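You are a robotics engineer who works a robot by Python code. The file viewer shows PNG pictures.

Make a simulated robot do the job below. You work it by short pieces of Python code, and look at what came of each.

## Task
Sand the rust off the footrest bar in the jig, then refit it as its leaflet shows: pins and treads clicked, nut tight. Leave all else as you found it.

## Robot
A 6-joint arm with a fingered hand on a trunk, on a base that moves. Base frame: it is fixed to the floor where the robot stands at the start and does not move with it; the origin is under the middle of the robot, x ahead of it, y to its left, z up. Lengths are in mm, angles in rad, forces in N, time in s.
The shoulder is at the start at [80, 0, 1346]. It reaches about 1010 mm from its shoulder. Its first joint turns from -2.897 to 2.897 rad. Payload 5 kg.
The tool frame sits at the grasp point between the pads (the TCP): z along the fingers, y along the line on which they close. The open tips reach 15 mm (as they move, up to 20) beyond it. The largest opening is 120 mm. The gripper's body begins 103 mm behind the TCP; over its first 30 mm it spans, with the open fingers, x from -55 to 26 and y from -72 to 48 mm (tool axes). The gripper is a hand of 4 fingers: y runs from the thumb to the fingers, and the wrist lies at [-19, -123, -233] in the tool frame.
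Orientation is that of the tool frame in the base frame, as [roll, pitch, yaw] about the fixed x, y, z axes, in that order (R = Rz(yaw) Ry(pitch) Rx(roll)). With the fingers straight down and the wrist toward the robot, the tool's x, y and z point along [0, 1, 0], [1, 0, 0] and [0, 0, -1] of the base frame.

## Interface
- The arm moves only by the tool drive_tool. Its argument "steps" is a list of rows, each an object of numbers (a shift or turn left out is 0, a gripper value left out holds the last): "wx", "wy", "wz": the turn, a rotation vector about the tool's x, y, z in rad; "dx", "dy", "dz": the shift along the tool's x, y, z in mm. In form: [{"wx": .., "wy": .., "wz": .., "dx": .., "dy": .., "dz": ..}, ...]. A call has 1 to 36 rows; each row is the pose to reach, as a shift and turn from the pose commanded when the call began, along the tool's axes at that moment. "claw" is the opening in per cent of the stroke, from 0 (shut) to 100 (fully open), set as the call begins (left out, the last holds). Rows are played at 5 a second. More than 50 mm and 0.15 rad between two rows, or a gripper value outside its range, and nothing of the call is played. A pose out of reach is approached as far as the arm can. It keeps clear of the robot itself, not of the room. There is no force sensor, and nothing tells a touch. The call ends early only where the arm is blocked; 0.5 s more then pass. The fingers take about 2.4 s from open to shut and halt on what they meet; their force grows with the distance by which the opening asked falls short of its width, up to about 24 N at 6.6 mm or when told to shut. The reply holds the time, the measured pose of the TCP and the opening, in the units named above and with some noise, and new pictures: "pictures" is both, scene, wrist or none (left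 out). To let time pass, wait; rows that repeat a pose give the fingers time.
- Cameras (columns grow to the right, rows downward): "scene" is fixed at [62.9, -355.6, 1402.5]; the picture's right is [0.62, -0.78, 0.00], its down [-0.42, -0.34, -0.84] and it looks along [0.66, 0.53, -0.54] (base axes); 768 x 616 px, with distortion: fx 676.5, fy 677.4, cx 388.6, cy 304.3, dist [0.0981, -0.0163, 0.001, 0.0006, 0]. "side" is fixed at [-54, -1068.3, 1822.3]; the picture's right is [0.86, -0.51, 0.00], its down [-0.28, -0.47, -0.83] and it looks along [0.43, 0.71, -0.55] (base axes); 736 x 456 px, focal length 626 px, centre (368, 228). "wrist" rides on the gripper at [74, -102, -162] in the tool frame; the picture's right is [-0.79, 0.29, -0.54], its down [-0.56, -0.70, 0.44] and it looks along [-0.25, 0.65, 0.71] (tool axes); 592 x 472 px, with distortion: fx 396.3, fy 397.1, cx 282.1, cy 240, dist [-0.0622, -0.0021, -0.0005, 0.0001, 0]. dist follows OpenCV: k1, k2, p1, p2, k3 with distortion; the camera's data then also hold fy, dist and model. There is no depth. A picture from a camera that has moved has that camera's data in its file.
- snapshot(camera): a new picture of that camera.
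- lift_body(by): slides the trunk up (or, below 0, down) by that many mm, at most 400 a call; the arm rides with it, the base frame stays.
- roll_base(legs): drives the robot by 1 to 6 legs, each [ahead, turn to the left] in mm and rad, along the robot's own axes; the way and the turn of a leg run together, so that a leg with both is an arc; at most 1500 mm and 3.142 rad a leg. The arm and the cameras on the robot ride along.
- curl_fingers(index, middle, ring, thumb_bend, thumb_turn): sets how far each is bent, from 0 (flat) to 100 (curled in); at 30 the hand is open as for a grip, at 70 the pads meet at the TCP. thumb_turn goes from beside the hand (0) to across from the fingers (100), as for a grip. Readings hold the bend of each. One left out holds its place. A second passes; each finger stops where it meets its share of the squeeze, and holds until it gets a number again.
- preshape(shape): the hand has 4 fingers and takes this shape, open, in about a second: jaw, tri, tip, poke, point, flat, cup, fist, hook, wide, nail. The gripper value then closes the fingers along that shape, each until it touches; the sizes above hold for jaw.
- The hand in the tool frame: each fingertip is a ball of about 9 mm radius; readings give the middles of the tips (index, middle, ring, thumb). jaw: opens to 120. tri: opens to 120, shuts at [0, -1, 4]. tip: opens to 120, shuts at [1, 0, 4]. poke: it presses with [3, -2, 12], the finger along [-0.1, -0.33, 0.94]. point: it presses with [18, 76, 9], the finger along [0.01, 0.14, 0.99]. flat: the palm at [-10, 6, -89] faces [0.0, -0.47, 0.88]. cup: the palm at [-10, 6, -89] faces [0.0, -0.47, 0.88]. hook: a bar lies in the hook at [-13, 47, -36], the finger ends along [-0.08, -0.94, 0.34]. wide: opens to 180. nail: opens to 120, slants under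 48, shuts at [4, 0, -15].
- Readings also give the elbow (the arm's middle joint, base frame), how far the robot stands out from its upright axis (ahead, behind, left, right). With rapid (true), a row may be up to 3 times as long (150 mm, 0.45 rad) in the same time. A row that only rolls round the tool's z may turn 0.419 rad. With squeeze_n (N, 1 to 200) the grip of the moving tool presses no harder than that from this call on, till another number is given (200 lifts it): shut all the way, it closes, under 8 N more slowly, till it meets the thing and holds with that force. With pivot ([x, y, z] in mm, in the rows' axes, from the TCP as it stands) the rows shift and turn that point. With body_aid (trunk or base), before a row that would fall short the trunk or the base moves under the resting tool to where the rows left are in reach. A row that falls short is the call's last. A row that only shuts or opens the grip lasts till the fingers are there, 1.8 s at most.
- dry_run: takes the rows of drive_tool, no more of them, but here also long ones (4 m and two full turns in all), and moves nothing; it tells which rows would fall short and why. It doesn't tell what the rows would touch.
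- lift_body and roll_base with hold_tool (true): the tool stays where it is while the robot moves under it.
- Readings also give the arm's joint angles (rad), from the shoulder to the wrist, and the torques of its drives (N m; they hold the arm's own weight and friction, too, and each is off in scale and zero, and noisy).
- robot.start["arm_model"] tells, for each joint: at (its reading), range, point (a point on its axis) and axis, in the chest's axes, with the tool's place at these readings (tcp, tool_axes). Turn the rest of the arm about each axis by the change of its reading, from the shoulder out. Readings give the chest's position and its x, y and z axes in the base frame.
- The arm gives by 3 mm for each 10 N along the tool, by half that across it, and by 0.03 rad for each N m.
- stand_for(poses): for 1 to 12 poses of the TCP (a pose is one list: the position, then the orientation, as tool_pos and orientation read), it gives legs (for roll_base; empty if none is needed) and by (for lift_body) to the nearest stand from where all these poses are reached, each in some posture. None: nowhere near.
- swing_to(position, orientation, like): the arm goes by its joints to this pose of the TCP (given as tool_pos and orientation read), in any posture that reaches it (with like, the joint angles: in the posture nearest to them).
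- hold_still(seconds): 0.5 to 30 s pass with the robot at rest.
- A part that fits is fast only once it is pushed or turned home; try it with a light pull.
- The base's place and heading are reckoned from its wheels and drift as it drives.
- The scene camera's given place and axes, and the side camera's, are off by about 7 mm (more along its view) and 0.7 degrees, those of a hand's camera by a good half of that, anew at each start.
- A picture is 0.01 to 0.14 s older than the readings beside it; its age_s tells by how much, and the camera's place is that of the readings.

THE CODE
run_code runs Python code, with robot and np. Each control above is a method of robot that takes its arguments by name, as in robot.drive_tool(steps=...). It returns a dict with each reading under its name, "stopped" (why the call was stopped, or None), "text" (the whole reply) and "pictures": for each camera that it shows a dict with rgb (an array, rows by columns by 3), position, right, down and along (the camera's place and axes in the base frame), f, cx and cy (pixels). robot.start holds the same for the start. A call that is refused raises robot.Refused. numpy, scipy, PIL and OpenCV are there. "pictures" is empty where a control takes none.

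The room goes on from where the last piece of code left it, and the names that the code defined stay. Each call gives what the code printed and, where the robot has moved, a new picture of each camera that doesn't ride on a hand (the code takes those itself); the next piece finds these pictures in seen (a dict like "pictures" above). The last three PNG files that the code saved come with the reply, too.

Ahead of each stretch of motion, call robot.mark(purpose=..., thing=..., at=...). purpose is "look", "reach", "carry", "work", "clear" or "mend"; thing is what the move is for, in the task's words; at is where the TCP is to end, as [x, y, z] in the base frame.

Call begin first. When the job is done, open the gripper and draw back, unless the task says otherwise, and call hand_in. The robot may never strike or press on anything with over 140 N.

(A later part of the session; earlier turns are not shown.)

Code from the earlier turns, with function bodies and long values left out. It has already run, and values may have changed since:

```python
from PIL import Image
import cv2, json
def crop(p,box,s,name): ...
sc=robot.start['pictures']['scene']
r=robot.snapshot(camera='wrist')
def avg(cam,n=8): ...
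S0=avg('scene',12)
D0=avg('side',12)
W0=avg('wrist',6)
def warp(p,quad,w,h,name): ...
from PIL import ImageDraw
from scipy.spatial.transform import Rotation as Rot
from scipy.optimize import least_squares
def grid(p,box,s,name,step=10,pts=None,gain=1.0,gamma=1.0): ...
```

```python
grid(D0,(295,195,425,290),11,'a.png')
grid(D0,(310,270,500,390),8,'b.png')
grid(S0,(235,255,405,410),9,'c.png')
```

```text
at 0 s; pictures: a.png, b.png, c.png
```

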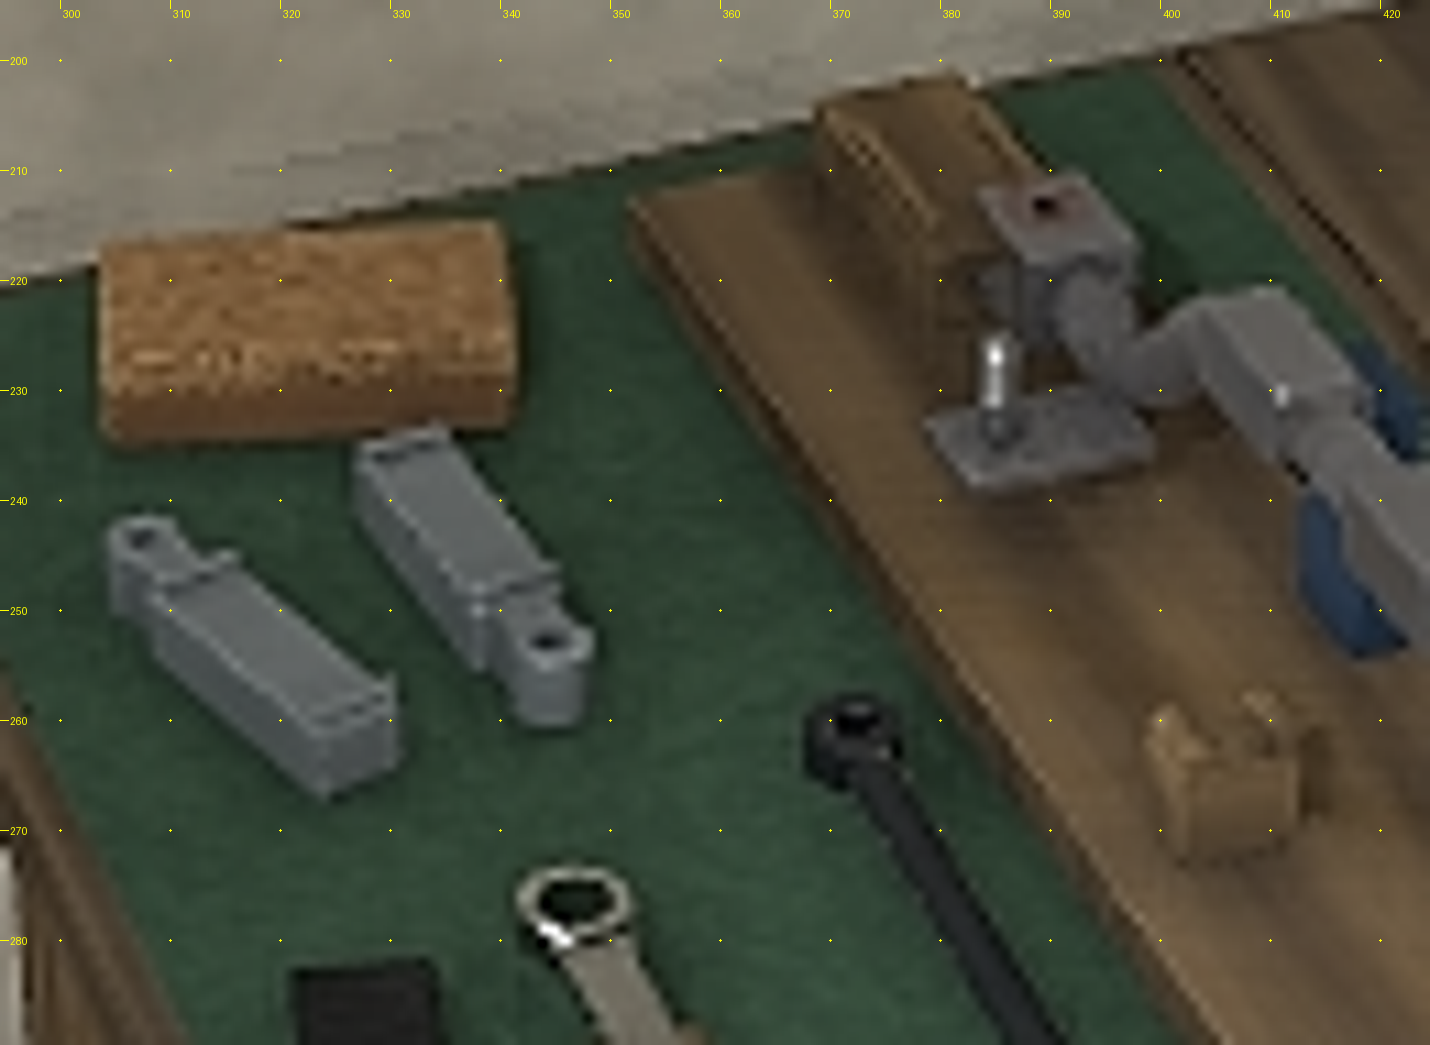

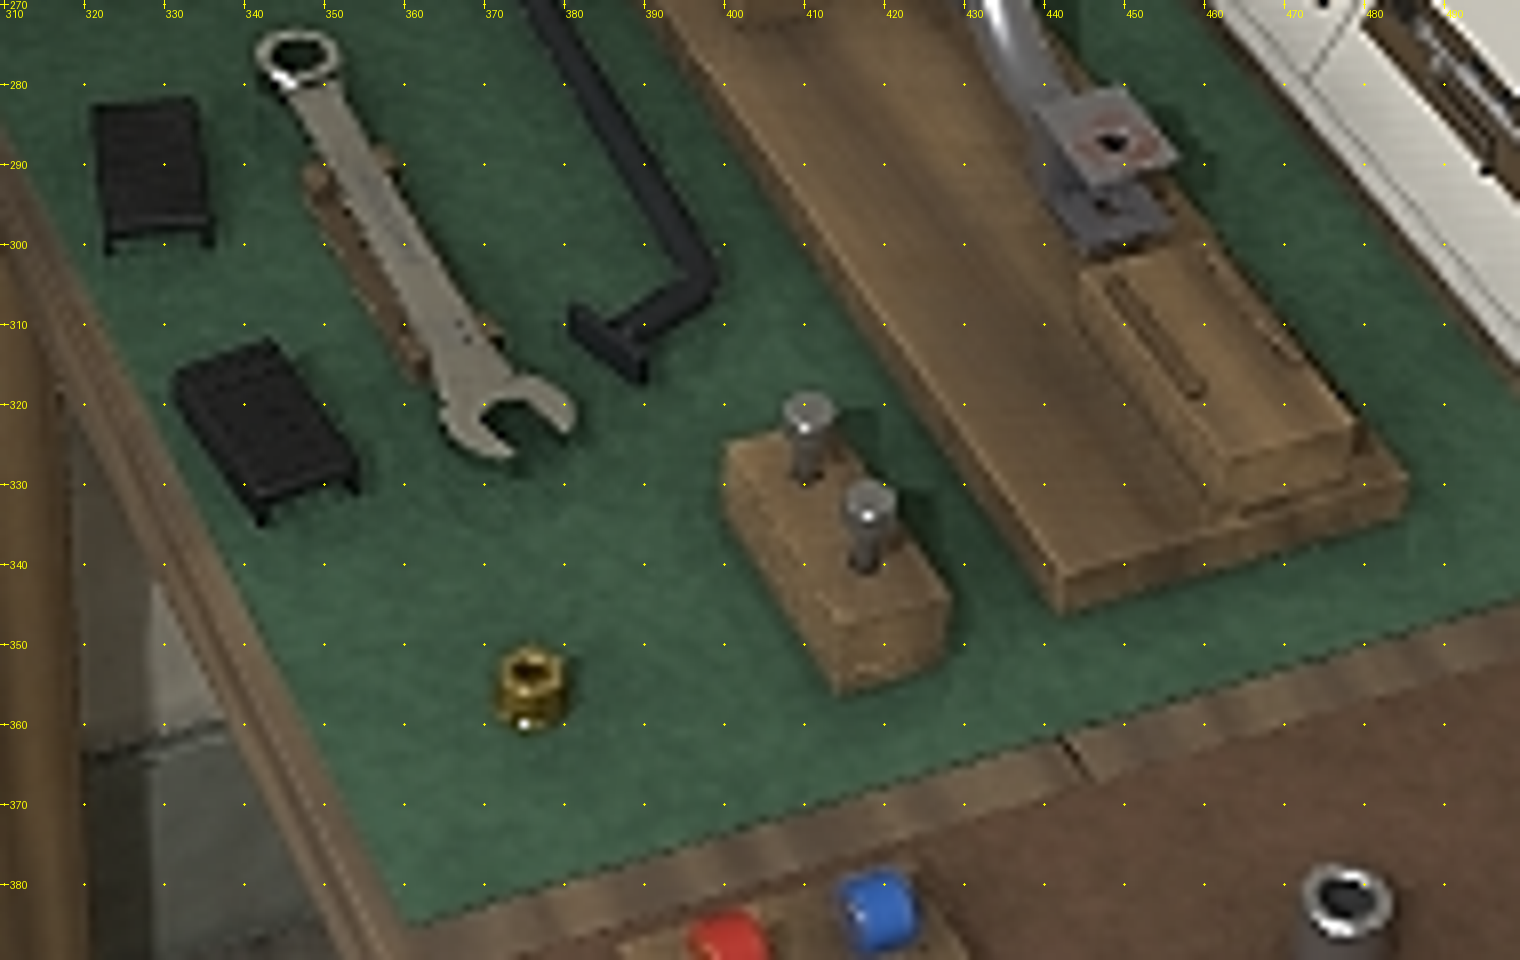

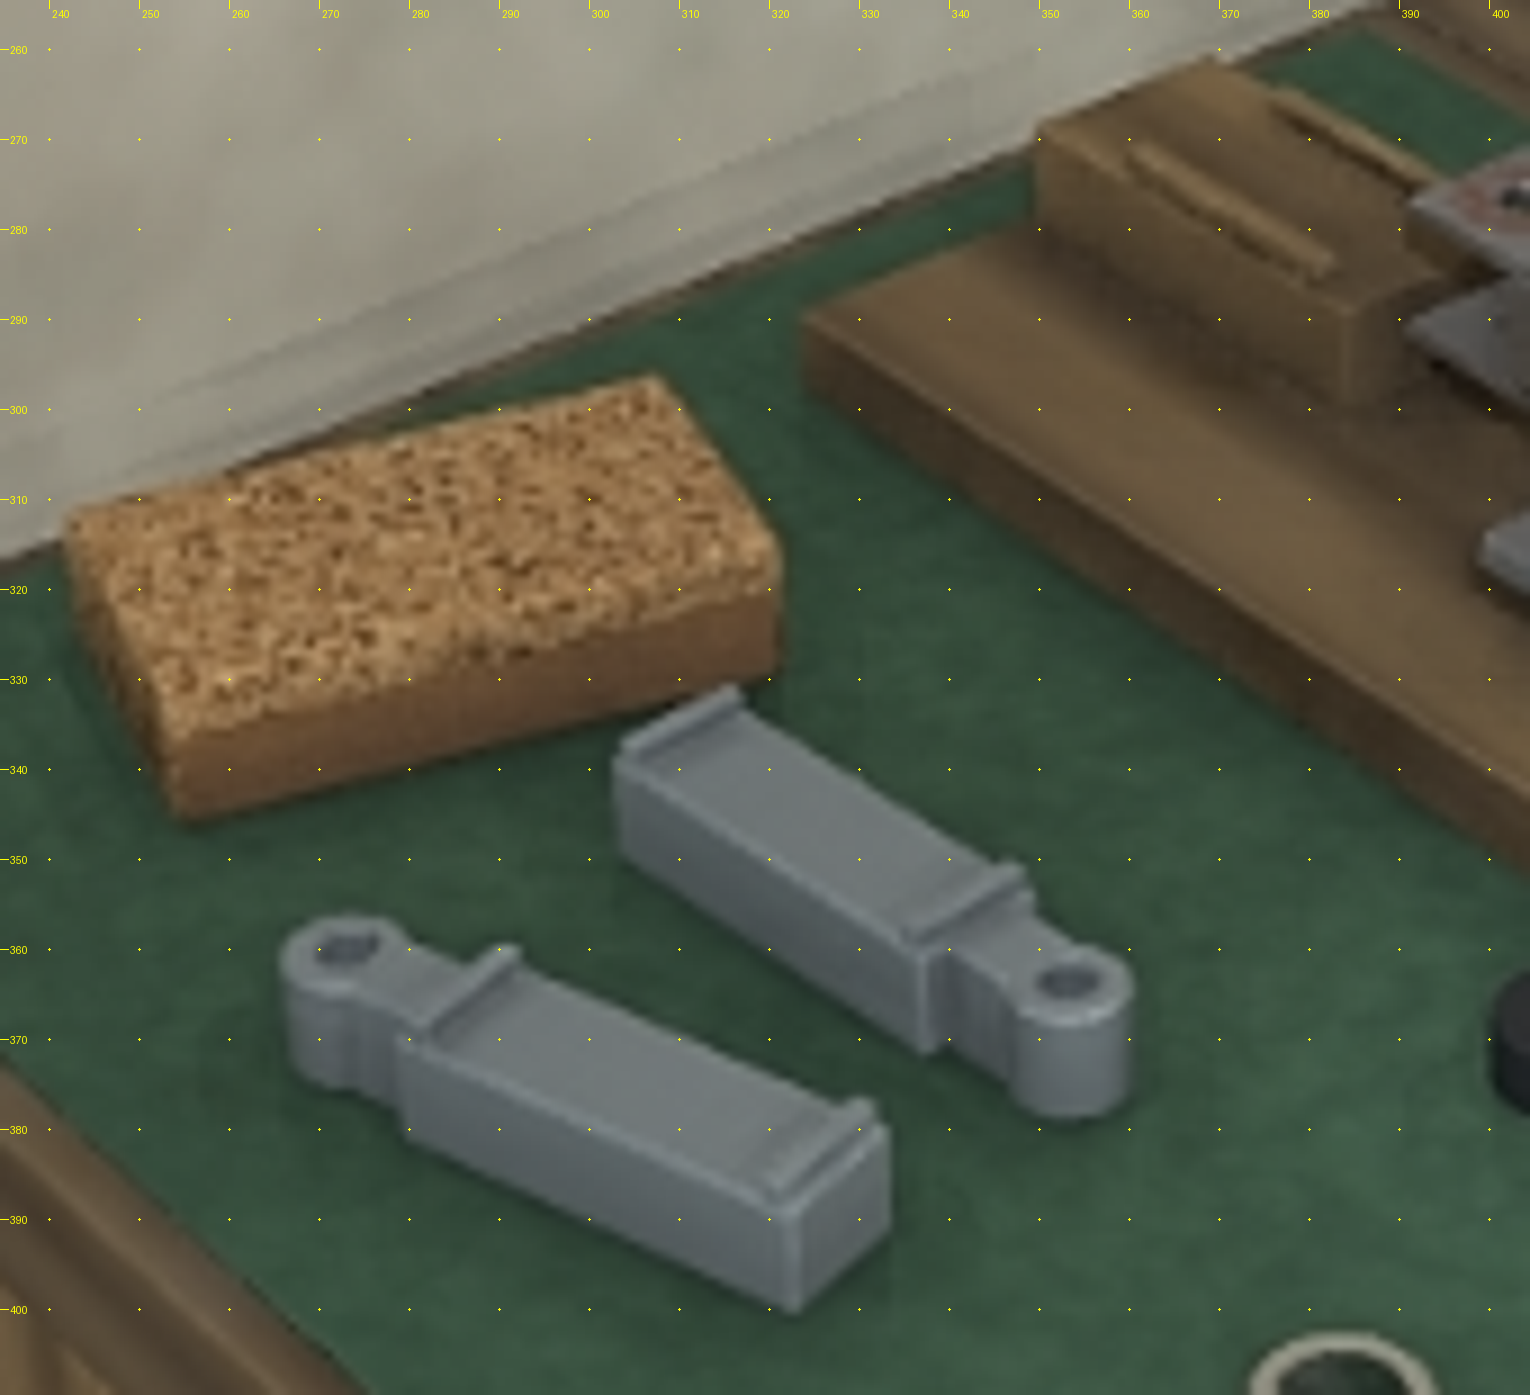

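```python
grid(W0,(150,70,380,330),6,'a.png')
grid(W0,(400,60,592,200),7,'b.png')
grid(S0,(20,100,230,300),7,'c.png')
```

```text
at 0 s; pictures: a.png, b.png, c.png
```

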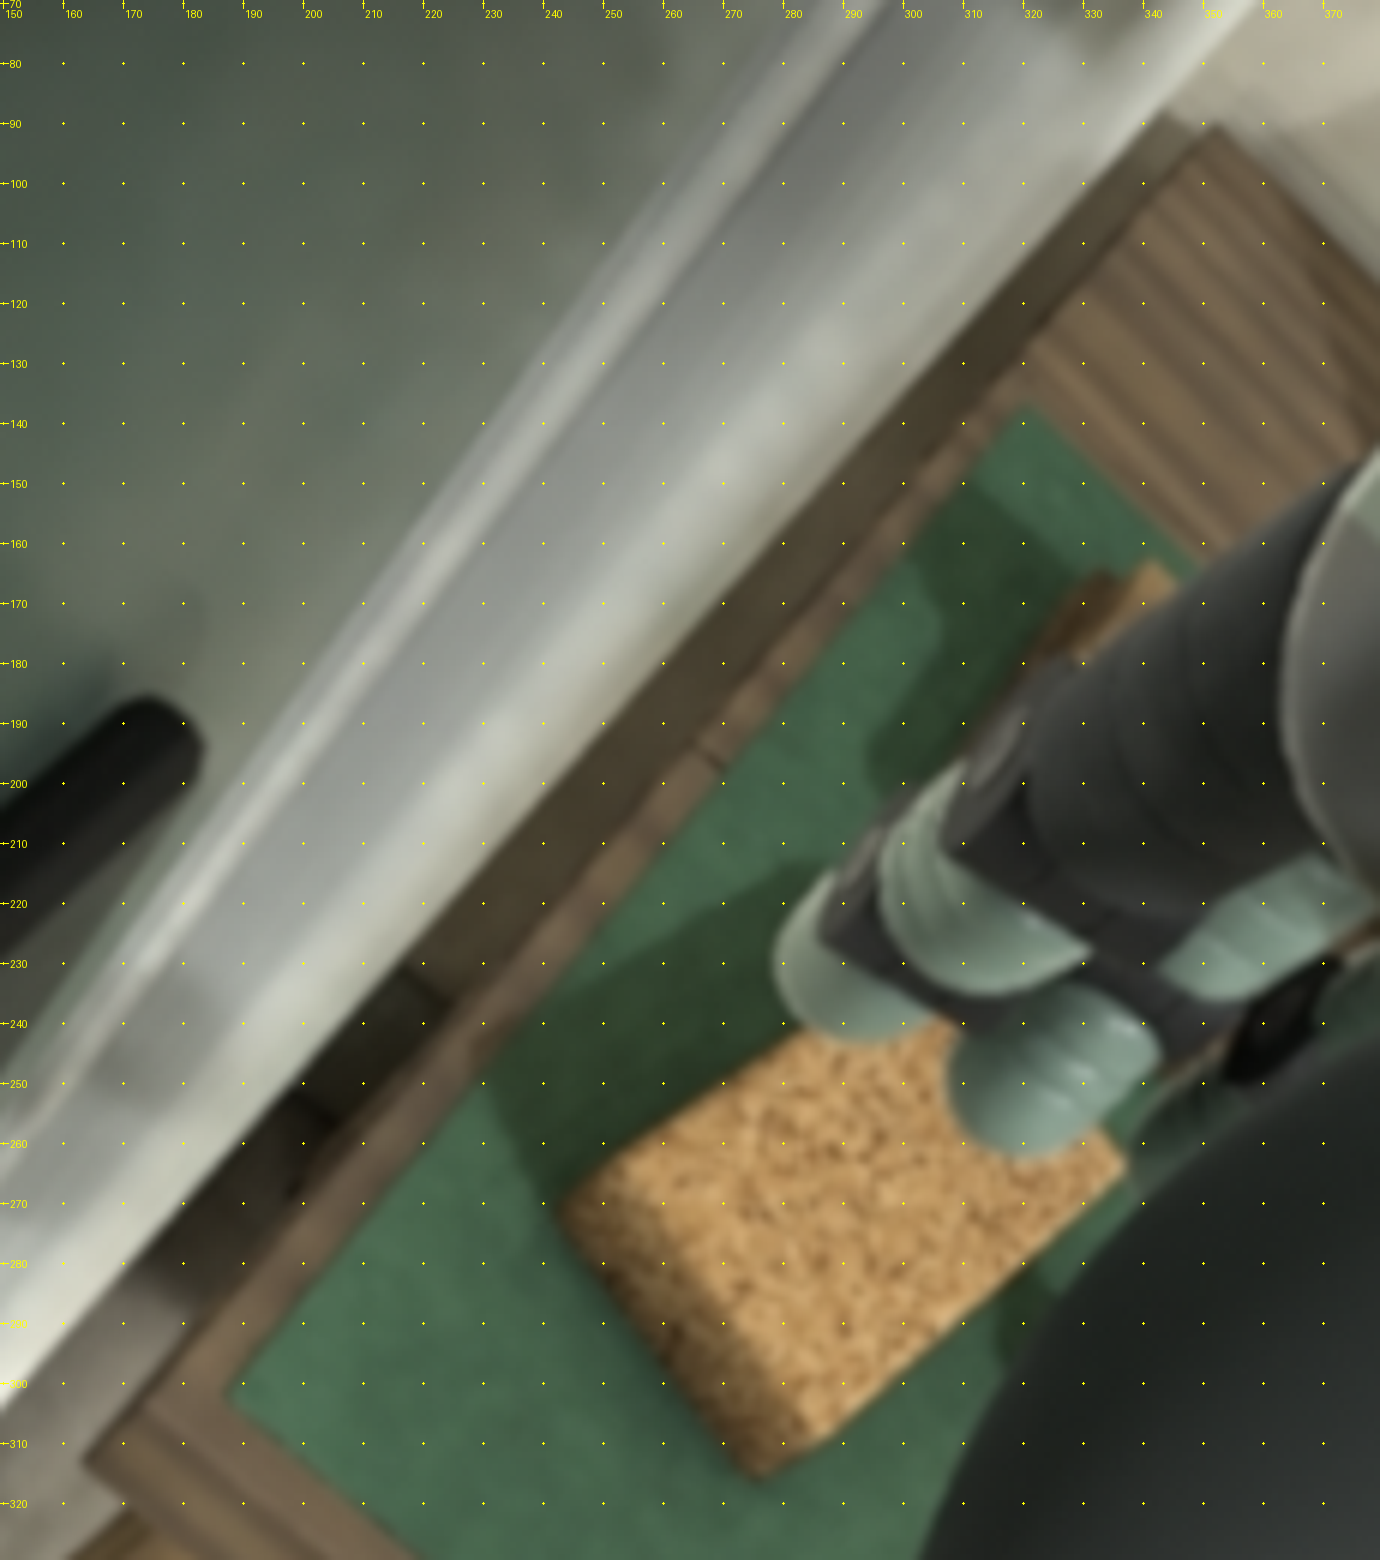

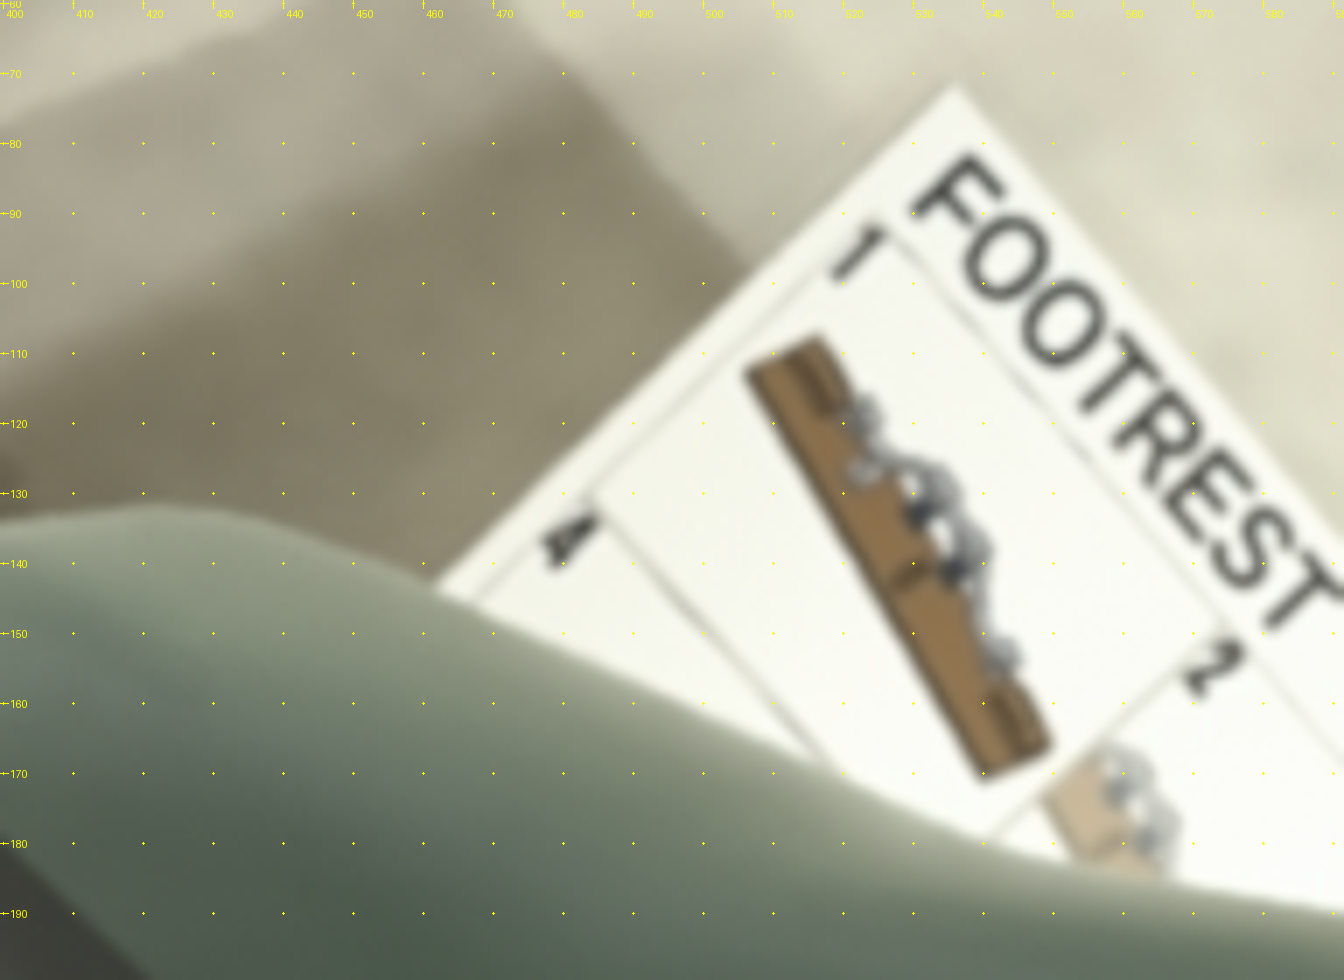

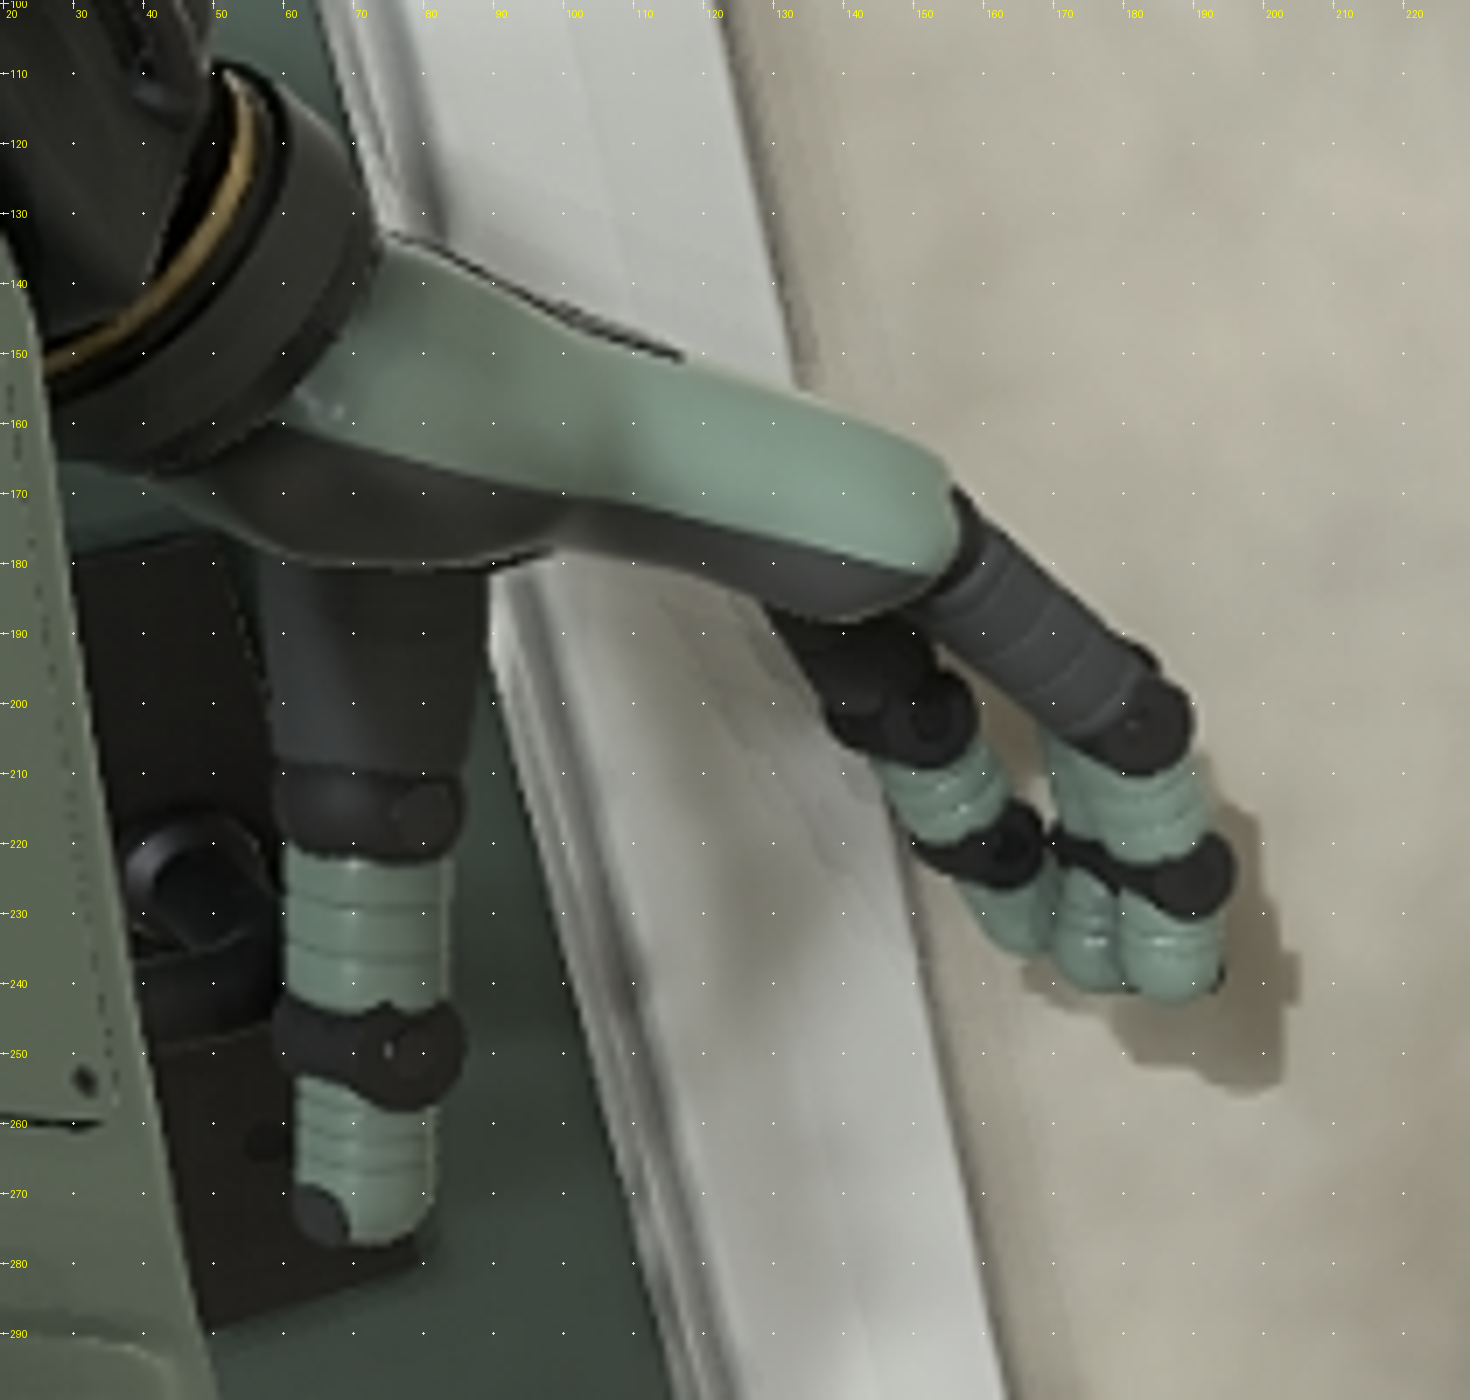

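```python
grid(D0,(170,85,300,205),10,'a.png')
grid(W0,(400,350,540,472),9,'b.png')
grid(D0,(415,130,585,330),7,'c.png')
```

```text
at 0 s; pictures: a.png, b.png, c.png
```

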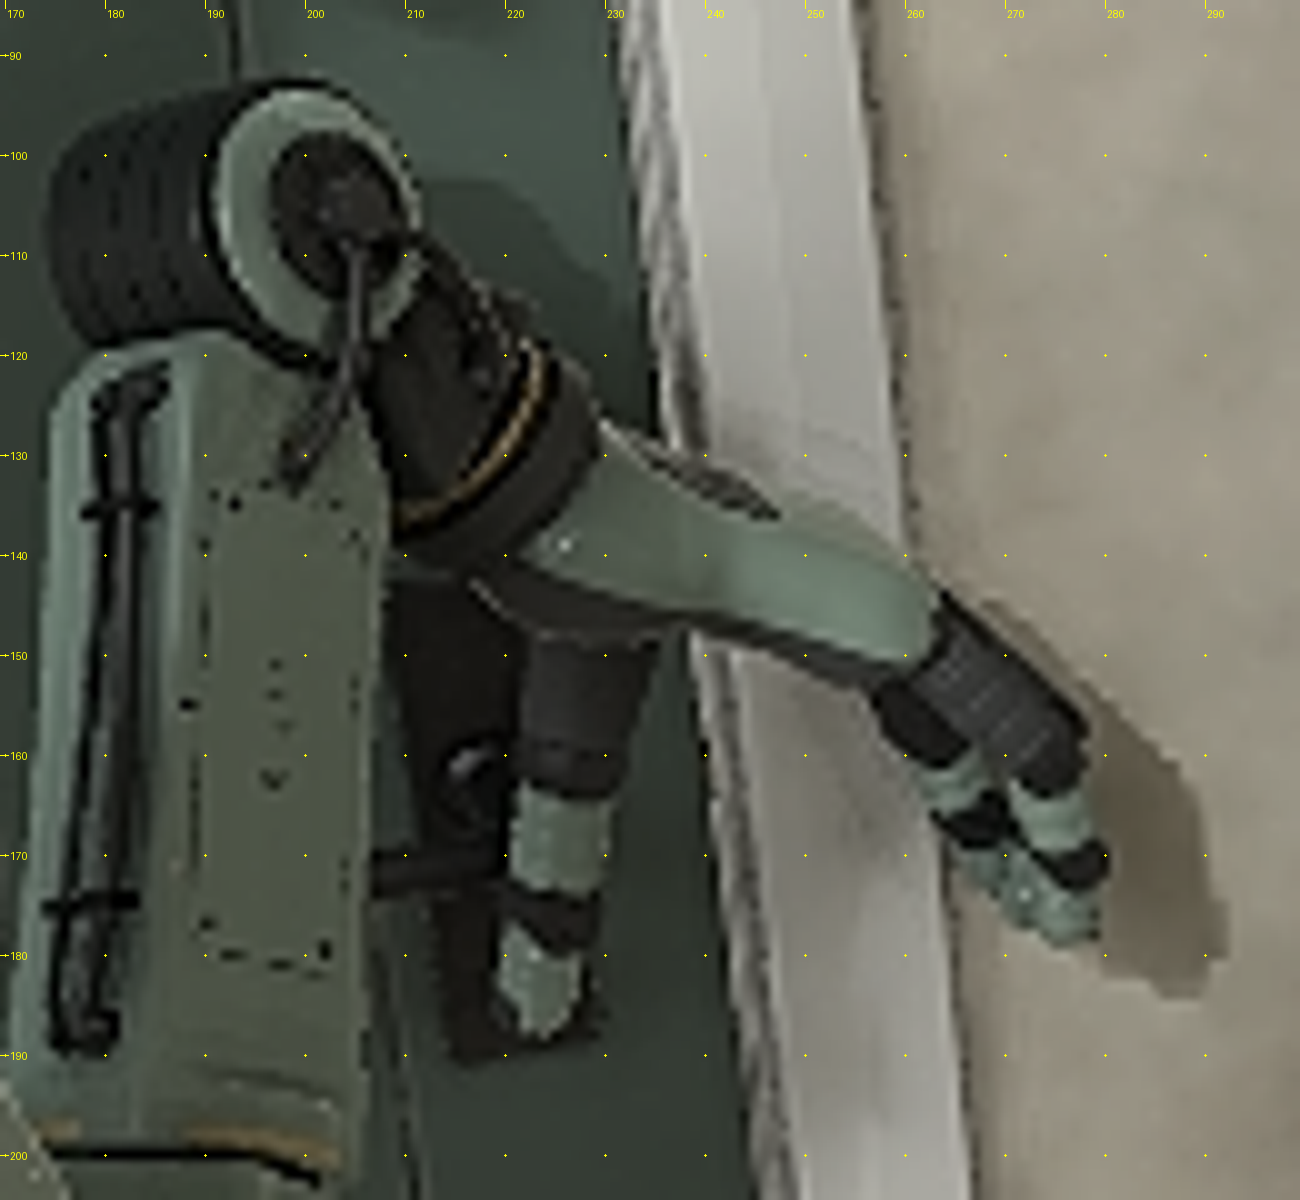

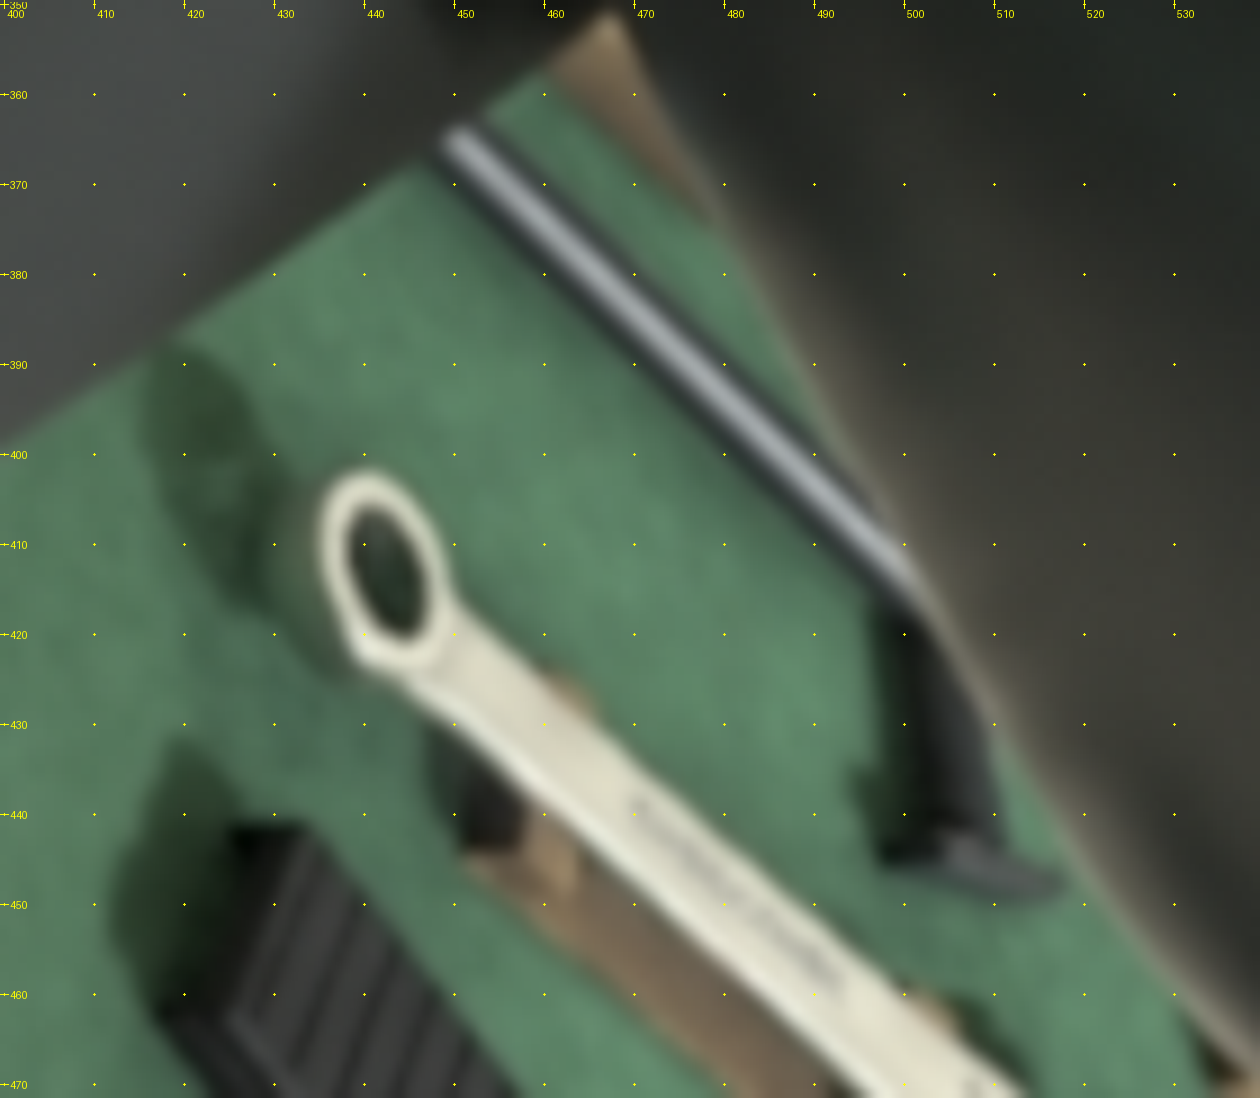

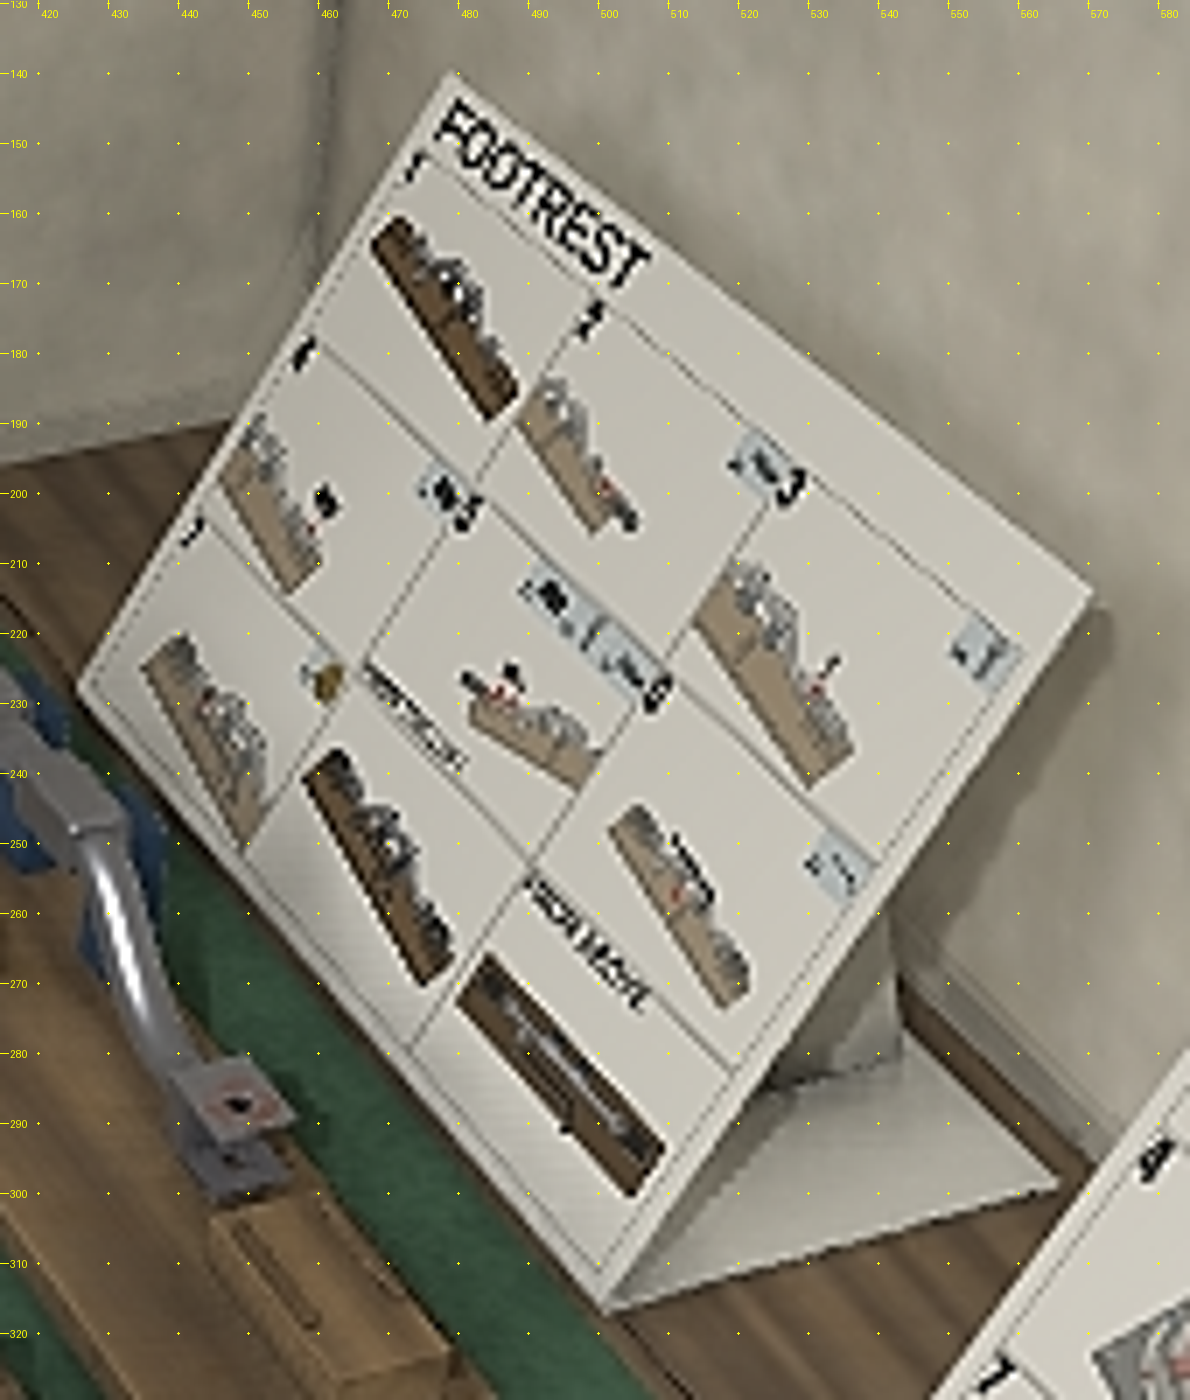

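```python
class Cam:
    def __init__(s,p):
        s.t=np.array(p['position'],float); R=np.array([p['right'],p['down'],p['along']],float).T
        u,_,vt=np.linalg.svd(R); s.R=u@vt
        s.fx=p['f']; s.fy=p.get('fy',p['f']); s.cx=p['cx']; s.cy=p['cy']; s.d=np.array(p.get('dist',np.zeros(5)),float)
    def copy(s):
        import copy; return copy.deepcopy(s)
    def adj(s,x):
        c=object.__new__(Cam); c.__dict__.update(s.__dict__); c.t=s.t+s.R@x[:3]; c.R=s.R@Rot.from_rotvec(x[3:6]).as_matrix(); return c
    def proj(s,P):
        q=(np.asarray(P,float)-s.t)@s.R; x=q[...,0]/q[...,2]; y=q[...,1]/q[...,2]; r=x*x+y*y
        k1,k2,p1,p2,k3=s.d; g=1+k1*r+k2*r*r+k3*r**3
        return np.stack([s.fx*(x*g+2*p1*x*y+p2*(r+2*x*x))+s.cx, s.fy*(y*g+p1*(r+2*y*y)+2*p2*x*y)+s.cy],-1)
    def ray(s,uv):
        K=np.array([[s.fx,0,s.cx],[0,s.fy,s.cy],[0,0,1]])
        n=cv2.undistortPointsIter(np.array(uv,float).reshape(-1,1,2),K,s.d,None,None,(3,50,1e-9)).reshape(2)
        v=s.R@np.array([n[0],n[1],1]); return v/np.linalg.norm(v)
    def onz(s,uv,z):
        v=s.ray(uv); return s.t+v*(z-s.t[2])/v[2]
    def onax(s,uv,ax,val):
        v=s.ray(uv); return s.t+v*(val-s.t[ax])/v[ax]
def tri(obs):
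    A=np.zeros((3,3));b=np.zeros(3)
    for c,uv in obs:
        v=c.ray(uv);M=np.eye(3)-np.outer(v,v);A+=M;b+=M@c.t
    return np.linalg.solve(A,b)
def pose(r): return np.array(r['tool_pos'],float),Rot.from_euler('xyz',r['orientation']).as_matrix()
def tips(r):
    p,R=pose(r); return p+np.array(r['fingertips'])@R.T
CS0,CD0,CW0=Cam(S0),Cam(D0),Cam(W0)
OBS={
'holeR':{'S':(602.7,389.3),'D':(448.6,287.3)},
'holeRlow':{'S':(599.3,404.8),'D':(447.5,295.0)},
'holeL':{'S':(403.9,276.4),'D':(389.5,213.3)},
'pegAh':{'S':(353.2,363.6),'D':(344.3,252.7)},
'pegBh':{'S':(273.2,360.0),'D':(307.4,243.6)},
'pegBc':{'S':(322.7,400.5),'D':(324.2,267.3)},
'eye':{'S':(408.8,367.0),'D':(372.3,260.0)},
'ring':{'S':(383.8,409.3),'D':(346.7,276.4),'W0':(442.4,413.2)},
'nut':{'S':(543.3,573.6),'D':(375.8,353.6)},
'pin1':{'S':(581.9,478.5),'D':(410.5,321.0)},
'pin2':{'S':(615.0,501.0),'D':(418.3,332.0)},
'jigFR':{'S':(650.2,505.4),'D':(442.0,341.5)},
'jigFRb':{'S':(647.5,515.7),'D':(441.7,346.6)},
'jigBR':{'S':(702.4,457.4),'D':(485.6,329.2)},
'jigFL':{'S':(323.6,289.5),'D':(351.7,213.0)},
'bRFR':{'S':(676.3,465.0),'D':(462.8,327.5)},
'bRBR':{'S':(695.6,448),'D':(479,322.5)},
'bRFL':{'S':(605.5,422.7),'D':(444.2,303.2)},
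'bLFL':{'S':(349.5,268.4),'D':(368.5,204.2)},
'leafTL':{'S':(534.8,123.5),'D':(478.7,139.4),'W0':(536,71.5)},
'leafBR':{'S':(695.4,425.3),'D':(501,317.3)},
'matBL':{'S':(385,258),'D':(399,200.5),'W0':(320.3,136.5)},
'stud':{'S':(413.2,298.5),'D':(385,225.5)},
'seam':{'S':(672.2,552.6),'D':(442,361.6)},
'tr1':{'S':(360,475),'D':(323,301.5)},
'tr2':{'S':(441.3,545.3),'D':(342,335.4)},
'pinblk':{'S':(614,555.3),'D':(414.3,356.5)},
'jaw1':{'S':(500.3,507),'D':(373.8,325.8)},
}
r0=robot.start
T=tips(r0)
print(T, CS0.proj(T), CD0.proj(T), CW0.proj(T))
cams={'S':CS0,'D':CD0,'W0':CW0}
for k,o in OBS.items():
    P=tri([(cams[c],uv) for c,uv in o.items()]); print(k,P,[cams[c].proj(P)-uv for c,uv in o.items()])
```

```text
[[518.61 397.95 989.74]
 [519.79 375.65 988.74]
 [520.07 354.14 994.04]
 [381.4  390.46 991.86]] [[162.51 232.6 ]
 [173.81 237.75]
 [183.57 238.77]
 [ 67.15 272.58]] [[273.94 169.6 ]
 [277.64 173.09]
 [280.8  174.58]
 [228.07 182.48]] [[299.35 225.5 ]
 [326.   244.78]
 [356.42 259.41]
 [228.82 462.5 ]]
holeR [ 717.48 -159.65  875.14] [array([0.06, 2.29]), array([ 0.26, -1.1 ])]
holeRlow [ 716.13 -159.87  852.  ] [array([0.02, 2.28]), array([ 0.28, -1.09])]
holeL [760.36 172.36 891.6 ] [array([0.31, 1.6 ]), array([-0.01, -0.87])]
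pegAh [589.7  125.65 850.41] [array([0.09, 3.28]), array([ 0.3, -1.6])]
pegBh [518.6  201.05 861.65] [array([0.17, 4.17]), array([ 0.32, -1.99])]
pegBc [529.5  126.37 825.76] [array([-0.26,  4.13]), array([ 0.55, -1.91])]
eye [646.87  76.36 834.91] [array([0.06, 2.67]), array([ 0.26, -1.33])]
ring [567.1   61.28 822.89] [array([-3.53,  2.89]), array([ 2.61, -1.66]), array([0.06, 2.35])]
nut [ 485.11 -208.63  818.3 ] [array([-0.99,  5.56]), array([ 1.16, -1.99])]
pin1 [ 582.86 -197.73  860.62] [array([-0.26,  3.91]), array([ 0.63, -1.63])]
pin2 [ 578.55 -235.15  858.42] [array([-0.27,  3.8 ]), array([ 0.64, -1.53])]
jigFR [ 630.11 -258.02  823.14] [array([-0.21,  3.82]), array([ 0.65, -1.6 ])]
jigFRb [ 630.58 -258.05  806.9 ] [array([-0.24,  3.71]), array([ 0.66, -1.55])]
jigBR [ 741.34 -276.86  821.15] [array([-0.  ,  2.23]), array([ 0.33, -1.03])]
jigFL [701.67 283.79 852.9 ] [array([0.49, 2.29]), array([-0.03, -1.25])]
bRFR [ 683.52 -262.66  843.87] [array([-0.05,  3.31]), array([ 0.5 , -1.46])]
bRBR [ 724.62 -269.68  844.09] [array([0.01, 2.22]), array([ 0.32, -1.01])]
bRFL [ 693.13 -177.9   849.66] [array([-0.01,  2.58]), array([ 0.35, -1.2 ])]
bLFL [753.33 274.93 871.1 ] [array([0.52, 2.1 ]), array([-0.07, -1.17])]
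leafTL [1040.77  139.87 1060.25] [array([-5.59, -0.38]), array([ 2.59, -0.1 ]), array([0.94, 2.26])]
leafBR [ 813.75 -250.14  803.8 ] [array([0.03, 1.65]), array([ 0.23, -0.81])]
matBL [913.58 341.87 798.7 ] [array([-3.6 ,  1.82]), array([ 1.84, -0.83]), array([1.16, 0.65])]
stud [711.68 118.71 897.44] [array([0.25, 1.68]), array([ 0.04, -0.88])]
seam [ 605.8  -293.04  801.91] [array([-0.28,  3.49]), array([ 0.65, -1.38])]
tr1 [466.21   9.97 820.43] [array([-1.03,  5.19]), array([ 1.02, -2.1 ])]
tr2 [ 453.23 -110.82  810.6 ] [array([-1.37,  5.85]), array([ 1.29, -2.15])]
pinblk [ 560.63 -250.22  805.27] [array([-0.51,  4.44]), array([ 0.86, -1.71])]
jaw1 [ 521.21 -139.36  829.37] [array([-0.6 ,  4.11]), array([ 0.79, -1.63])]
at 0 s; pictures: none, as the robot has not moved
```

```python
# known 3D points (fingertips): list of (cam, P, uv, sigma)
T0=tips(r0)
KN=[('S',T0[3],(71.5,267.5),1.2),('S',T0[2],(186.7,235),1.2),('S',T0[1],(176.8,234),1.2),('S',T0[0],(166,229),1.5),
    ('D',T0[3],(223.3,183.7),1.0),('D',T0[2],(275.7,175.5),1.2)]
KW=[(r0['fingertips'][0],(293.5,228.5),1.5),(r0['fingertips'][1],(322,247.5),1.5)]
# wrist views: name -> (tool position, tool rotation)
p0,R0=pose(r0)
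WV={'W0':(p0,R0)}
wt=R0.T@(CW0.t-p0); wR=R0.T@CW0.R
print(wt,wR.T)
def wcam(p,R,xw=None):
    c=object.__new__(Cam); c.__dict__.update(CW0.__dict__); c.t=p+R@wt; c.R=R@wR
    return c if xw is None else c.adj(xw)
LEVEL=[['pegBc','jigFRb','matBL','tr1','tr2','pinblk','seam'],['holeR','holeL'],['jigFR','jigBR','jigFL'],['bRFR','bRBR','bRFL','bLFL'],['pegAh','pegBh'],['pin1','pin2']]
VERT=[('holeR','holeRlow'),('jigFR','jigFRb')]
SIG={}
def BA(verbose=True):
    names=list(OBS); wv=list(WV)
    c0={'S':CS0,'D':CD0}; c0.update({k:wcam(*WV[k]) for k in wv})
    P0=np.array([tri([(c0[c],uv) for c,uv in OBS[k].items()]) for k in names])
    ix={k:i for i,k in enumerate(names)}
    n0=18+6*len(wv)
    def mk(x):
        c={'S':CS0.adj(x[:6]),'D':CD0.adj(x[6:12])}
        for i,k in enumerate(wv):
            p,R=WV[k]; e=x[18+6*i:24+6*i]
            c[k]=wcam(p+e[:3],R@Rot.from_rotvec(e[3:]).as_matrix(),x[12:18])
        return c
    def f(x):
        c=mk(x); P=x[n0:].reshape(-1,3); r=[]
        r+=list(x[:6]/[5,5,9,.009,.009,.009])+list(x[6:12]/[5,5,9,.009,.009,.009])+list(x[12:18]/[3,3,5,.006,.006,.006])
        for i in range(len(wv)): r+=list(x[18+6*i:24+6*i]/[.4,.4,.4,.0015,.0015,.0015])
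        for k in names:
            for cn,uv in OBS[k].items(): r+=list((c[cn].proj(P[ix[k]])-uv)/SIG.get(k,.5))
        for cn,Q,uv,s in KN: r+=list((c[cn].proj(Q)-uv)/s)
        cw=wcam(np.zeros(3),np.eye(3),x[12:18])
        for Q,uv,s in KW: r+=list((cw.proj(Q)-uv)/s)
        for L in LEVEL:
            z=np.array([P[ix[k],2] for k in L]); r+=list((z-z.mean())/.6)
        for a,b in VERT: r+=list((P[ix[a],:2]-P[ix[b],:2])/.5)
        return np.array(r)
    x0=np.r_[np.zeros(n0),P0.ravel()]
    xs=np.r_[np.tile([1,1,1,.001,.001,.001],n0//6),np.ones(P0.size)]
    s=least_squares(f,x0,x_scale=xs,loss='soft_l1',f_scale=2.)
    global CS,CD,XW,PT,CAMS
    CAMS=mk(s.x); CS,CD,XW=CAMS['S'],CAMS['D'],s.x[12:18]; PT={k:s.x[n0:].reshape(-1,3)[ix[k]] for k in names}
    cov=np.linalg.inv(s.jac.T@s.jac); sd=np.sqrt(np.diag(cov))
    print('cost',s.cost); print(s.x[:18].reshape(3,6)*[1,1,1,57.3,57.3,57.3])
    if verbose:
        for k in names: print(k,PT[k],sd[n0+3*ix[k]:n0+3*ix[k]+3],{c:np.round(CAMS[c].proj(PT[k])-uv,1).tolist() for c,uv in OBS[k].items()})
        print([np.round(CAMS[cn].proj(Q)-uv,1).tolist() for cn,Q,uv,s_ in KN])
        cw=wcam(np.zeros(3),np.eye(3),XW); print([np.round(cw.proj(Q)-uv,1).tolist() for Q,uv,s_ in KW])
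BA()
```

```text
[  73.92 -102.46 -162.66] [[-0.79  0.29 -0.54]
 [-0.56 -0.7   0.44]
 [-0.25  0.65  0.72]]
cost 11.07573163784581
[[-4.04  1.66 -6.48 -0.    0.17 -0.74]
 [ 4.77  0.24  1.46  0.13  0.27 -0.02]
 [ 2.67 -1.62  1.5   0.05  0.09  0.45]]
holeR [ 734.56 -155.78  866.65] [3.16 2.81 2.85] {'S': [0.1, 0.1], 'D': [-0.2, -0.1]}
holeRlow [ 734.52 -155.78  841.94] [3.17 2.81 3.  ] {'S': [-0.0, -0.0], 'D': [0.2, 0.1]}
holeL [795.24 201.14 866.69] [3.39 2.98 2.92] {'S': [-0.0, 0.1], 'D': [0.1, -0.1]}
pegAh [617.13 151.46 823.49] [3.46 3.57 3.86] {'S': [0.0, -0.0], 'D': [-0.1, 0.0]}
pegBh [551.3  243.13 823.51] [3.1  4.09 3.88] {'S': [-0.0, 0.1], 'D': [0.1, -0.2]}
pegBc [553.1  150.27 799.35] [2.01 2.58 2.7 ] {'S': [0.1, -0.1], 'D': [-0.2, 0.0]}
eye [672.48  95.32 812.58] [3.87 3.48 4.1 ] {'S': [0.0, -0.1], 'D': [-0.0, 0.2]}
ring [572.1   59.06 821.93] [1.84 1.95 2.07] {'S': [0.1, -0.0], 'D': [-0.1, -0.1], 'W0': [-0.1, 0.1]}
nut [ 495.79 -208.37  811.21] [2.86 2.89 3.37] {'S': [-0.0, 0.0], 'D': [0.0, -0.0]}
pin1 [ 597.27 -195.4   851.67] [2.84 2.84 2.84] {'S': [-0.0, 0.0], 'D': [0.1, -0.0]}
pin2 [ 591.07 -234.61  851.61] [2.89 2.92 2.83] {'S': [0.0, -0.0], 'D': [-0.1, 0.0]}
jigFR [ 644.17 -258.16  816.35] [2.86 2.97 2.74] {'S': [-0.0, 0.1], 'D': [0.4, -0.2]}
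jigFRb [ 644.29 -258.24  799.68] [2.86 2.97 2.69] {'S': [-0.3, 0.2], 'D': [0.3, 0.1]}
jigBR [ 755.23 -277.63  816.36] [3.46 3.16 2.82] {'S': [0.0, -0.0], 'D': [-0.0, -0.0]}
jigFL [743.28 328.96 816.4 ] [3.01 3.09 2.83] {'S': [-0.1, 0.2], 'D': [0.2, -0.3]}
bRFR [ 696.85 -262.83  839.21] [3.12 3.05 2.86] {'S': [0.1, 0.2], 'D': [-0.0, -0.5]}
bRBR [ 738.37 -270.1   839.24] [3.33 3.12 2.86] {'S': [0.1, -0.0], 'D': [-0.1, -0.0]}
bRFL [ 711.14 -174.35  839.42] [3.04 2.84 2.87] {'S': [-0.2, 0.1], 'D': [0.3, 0.1]}
bLFL [794.28 315.88 839.31] [3.32 3.19 2.89] {'S': [0.0, 0.3], 'D': [0.0, -0.5]}
leafTL [1045.79  136.69 1062.78] [3.68 2.65 2.65] {'S': [-0.1, -0.3], 'D': [0.1, 0.5], 'W0': [-0.0, 0.1]}
leafBR [ 829.35 -250.19  798.36] [3.96 3.23 3.56] {'S': [0.0, -0.0], 'D': [-0.0, 0.1]}
matBL [919.93 339.91 799.23] [3.4  2.43 2.63] {'S': [0.2, -0.1], 'D': [-0.6, 0.1], 'W0': [0.1, -0.1]}
stud [742.46 142.96 874.48] [4.23 3.67 3.74] {'S': [-0.0, -0.1], 'D': [-0.0, 0.1]}
seam [ 615.19 -295.28  799.21] [2.94 3.08 2.69] {'S': [0.2, -0.1], 'D': [-0.5, -0.0]}
tr1 [484.23  23.85 799.46] [1.9  2.57 2.7 ] {'S': [-0.1, -0.1], 'D': [0.2, 0.3]}
tr2 [ 465.37 -106.92  799.41] [2.08 2.64 2.7 ] {'S': [-0.0, 0.0], 'D': [0.1, 0.0]}
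pinblk [ 571.91 -251.01  799.4 ] [2.67 2.91 2.69] {'S': [-0.0, 0.0], 'D': [0.0, -0.0]}
jaw1 [ 534.49 -135.81  818.39] [3.01 2.86 3.57] {'S': [0.0, -0.2], 'D': [-0.2, 0.4]}
[[-0.3, -0.2], [0.2, 0.3], [0.3, 0.2], [-0.1, -0.1], [-0.2, -0.0], [0.3, 0.3]]
[[0.9, -0.3], [-0.5, -0.2]]
at 0 s; pictures: none, as the robot has not moved
```

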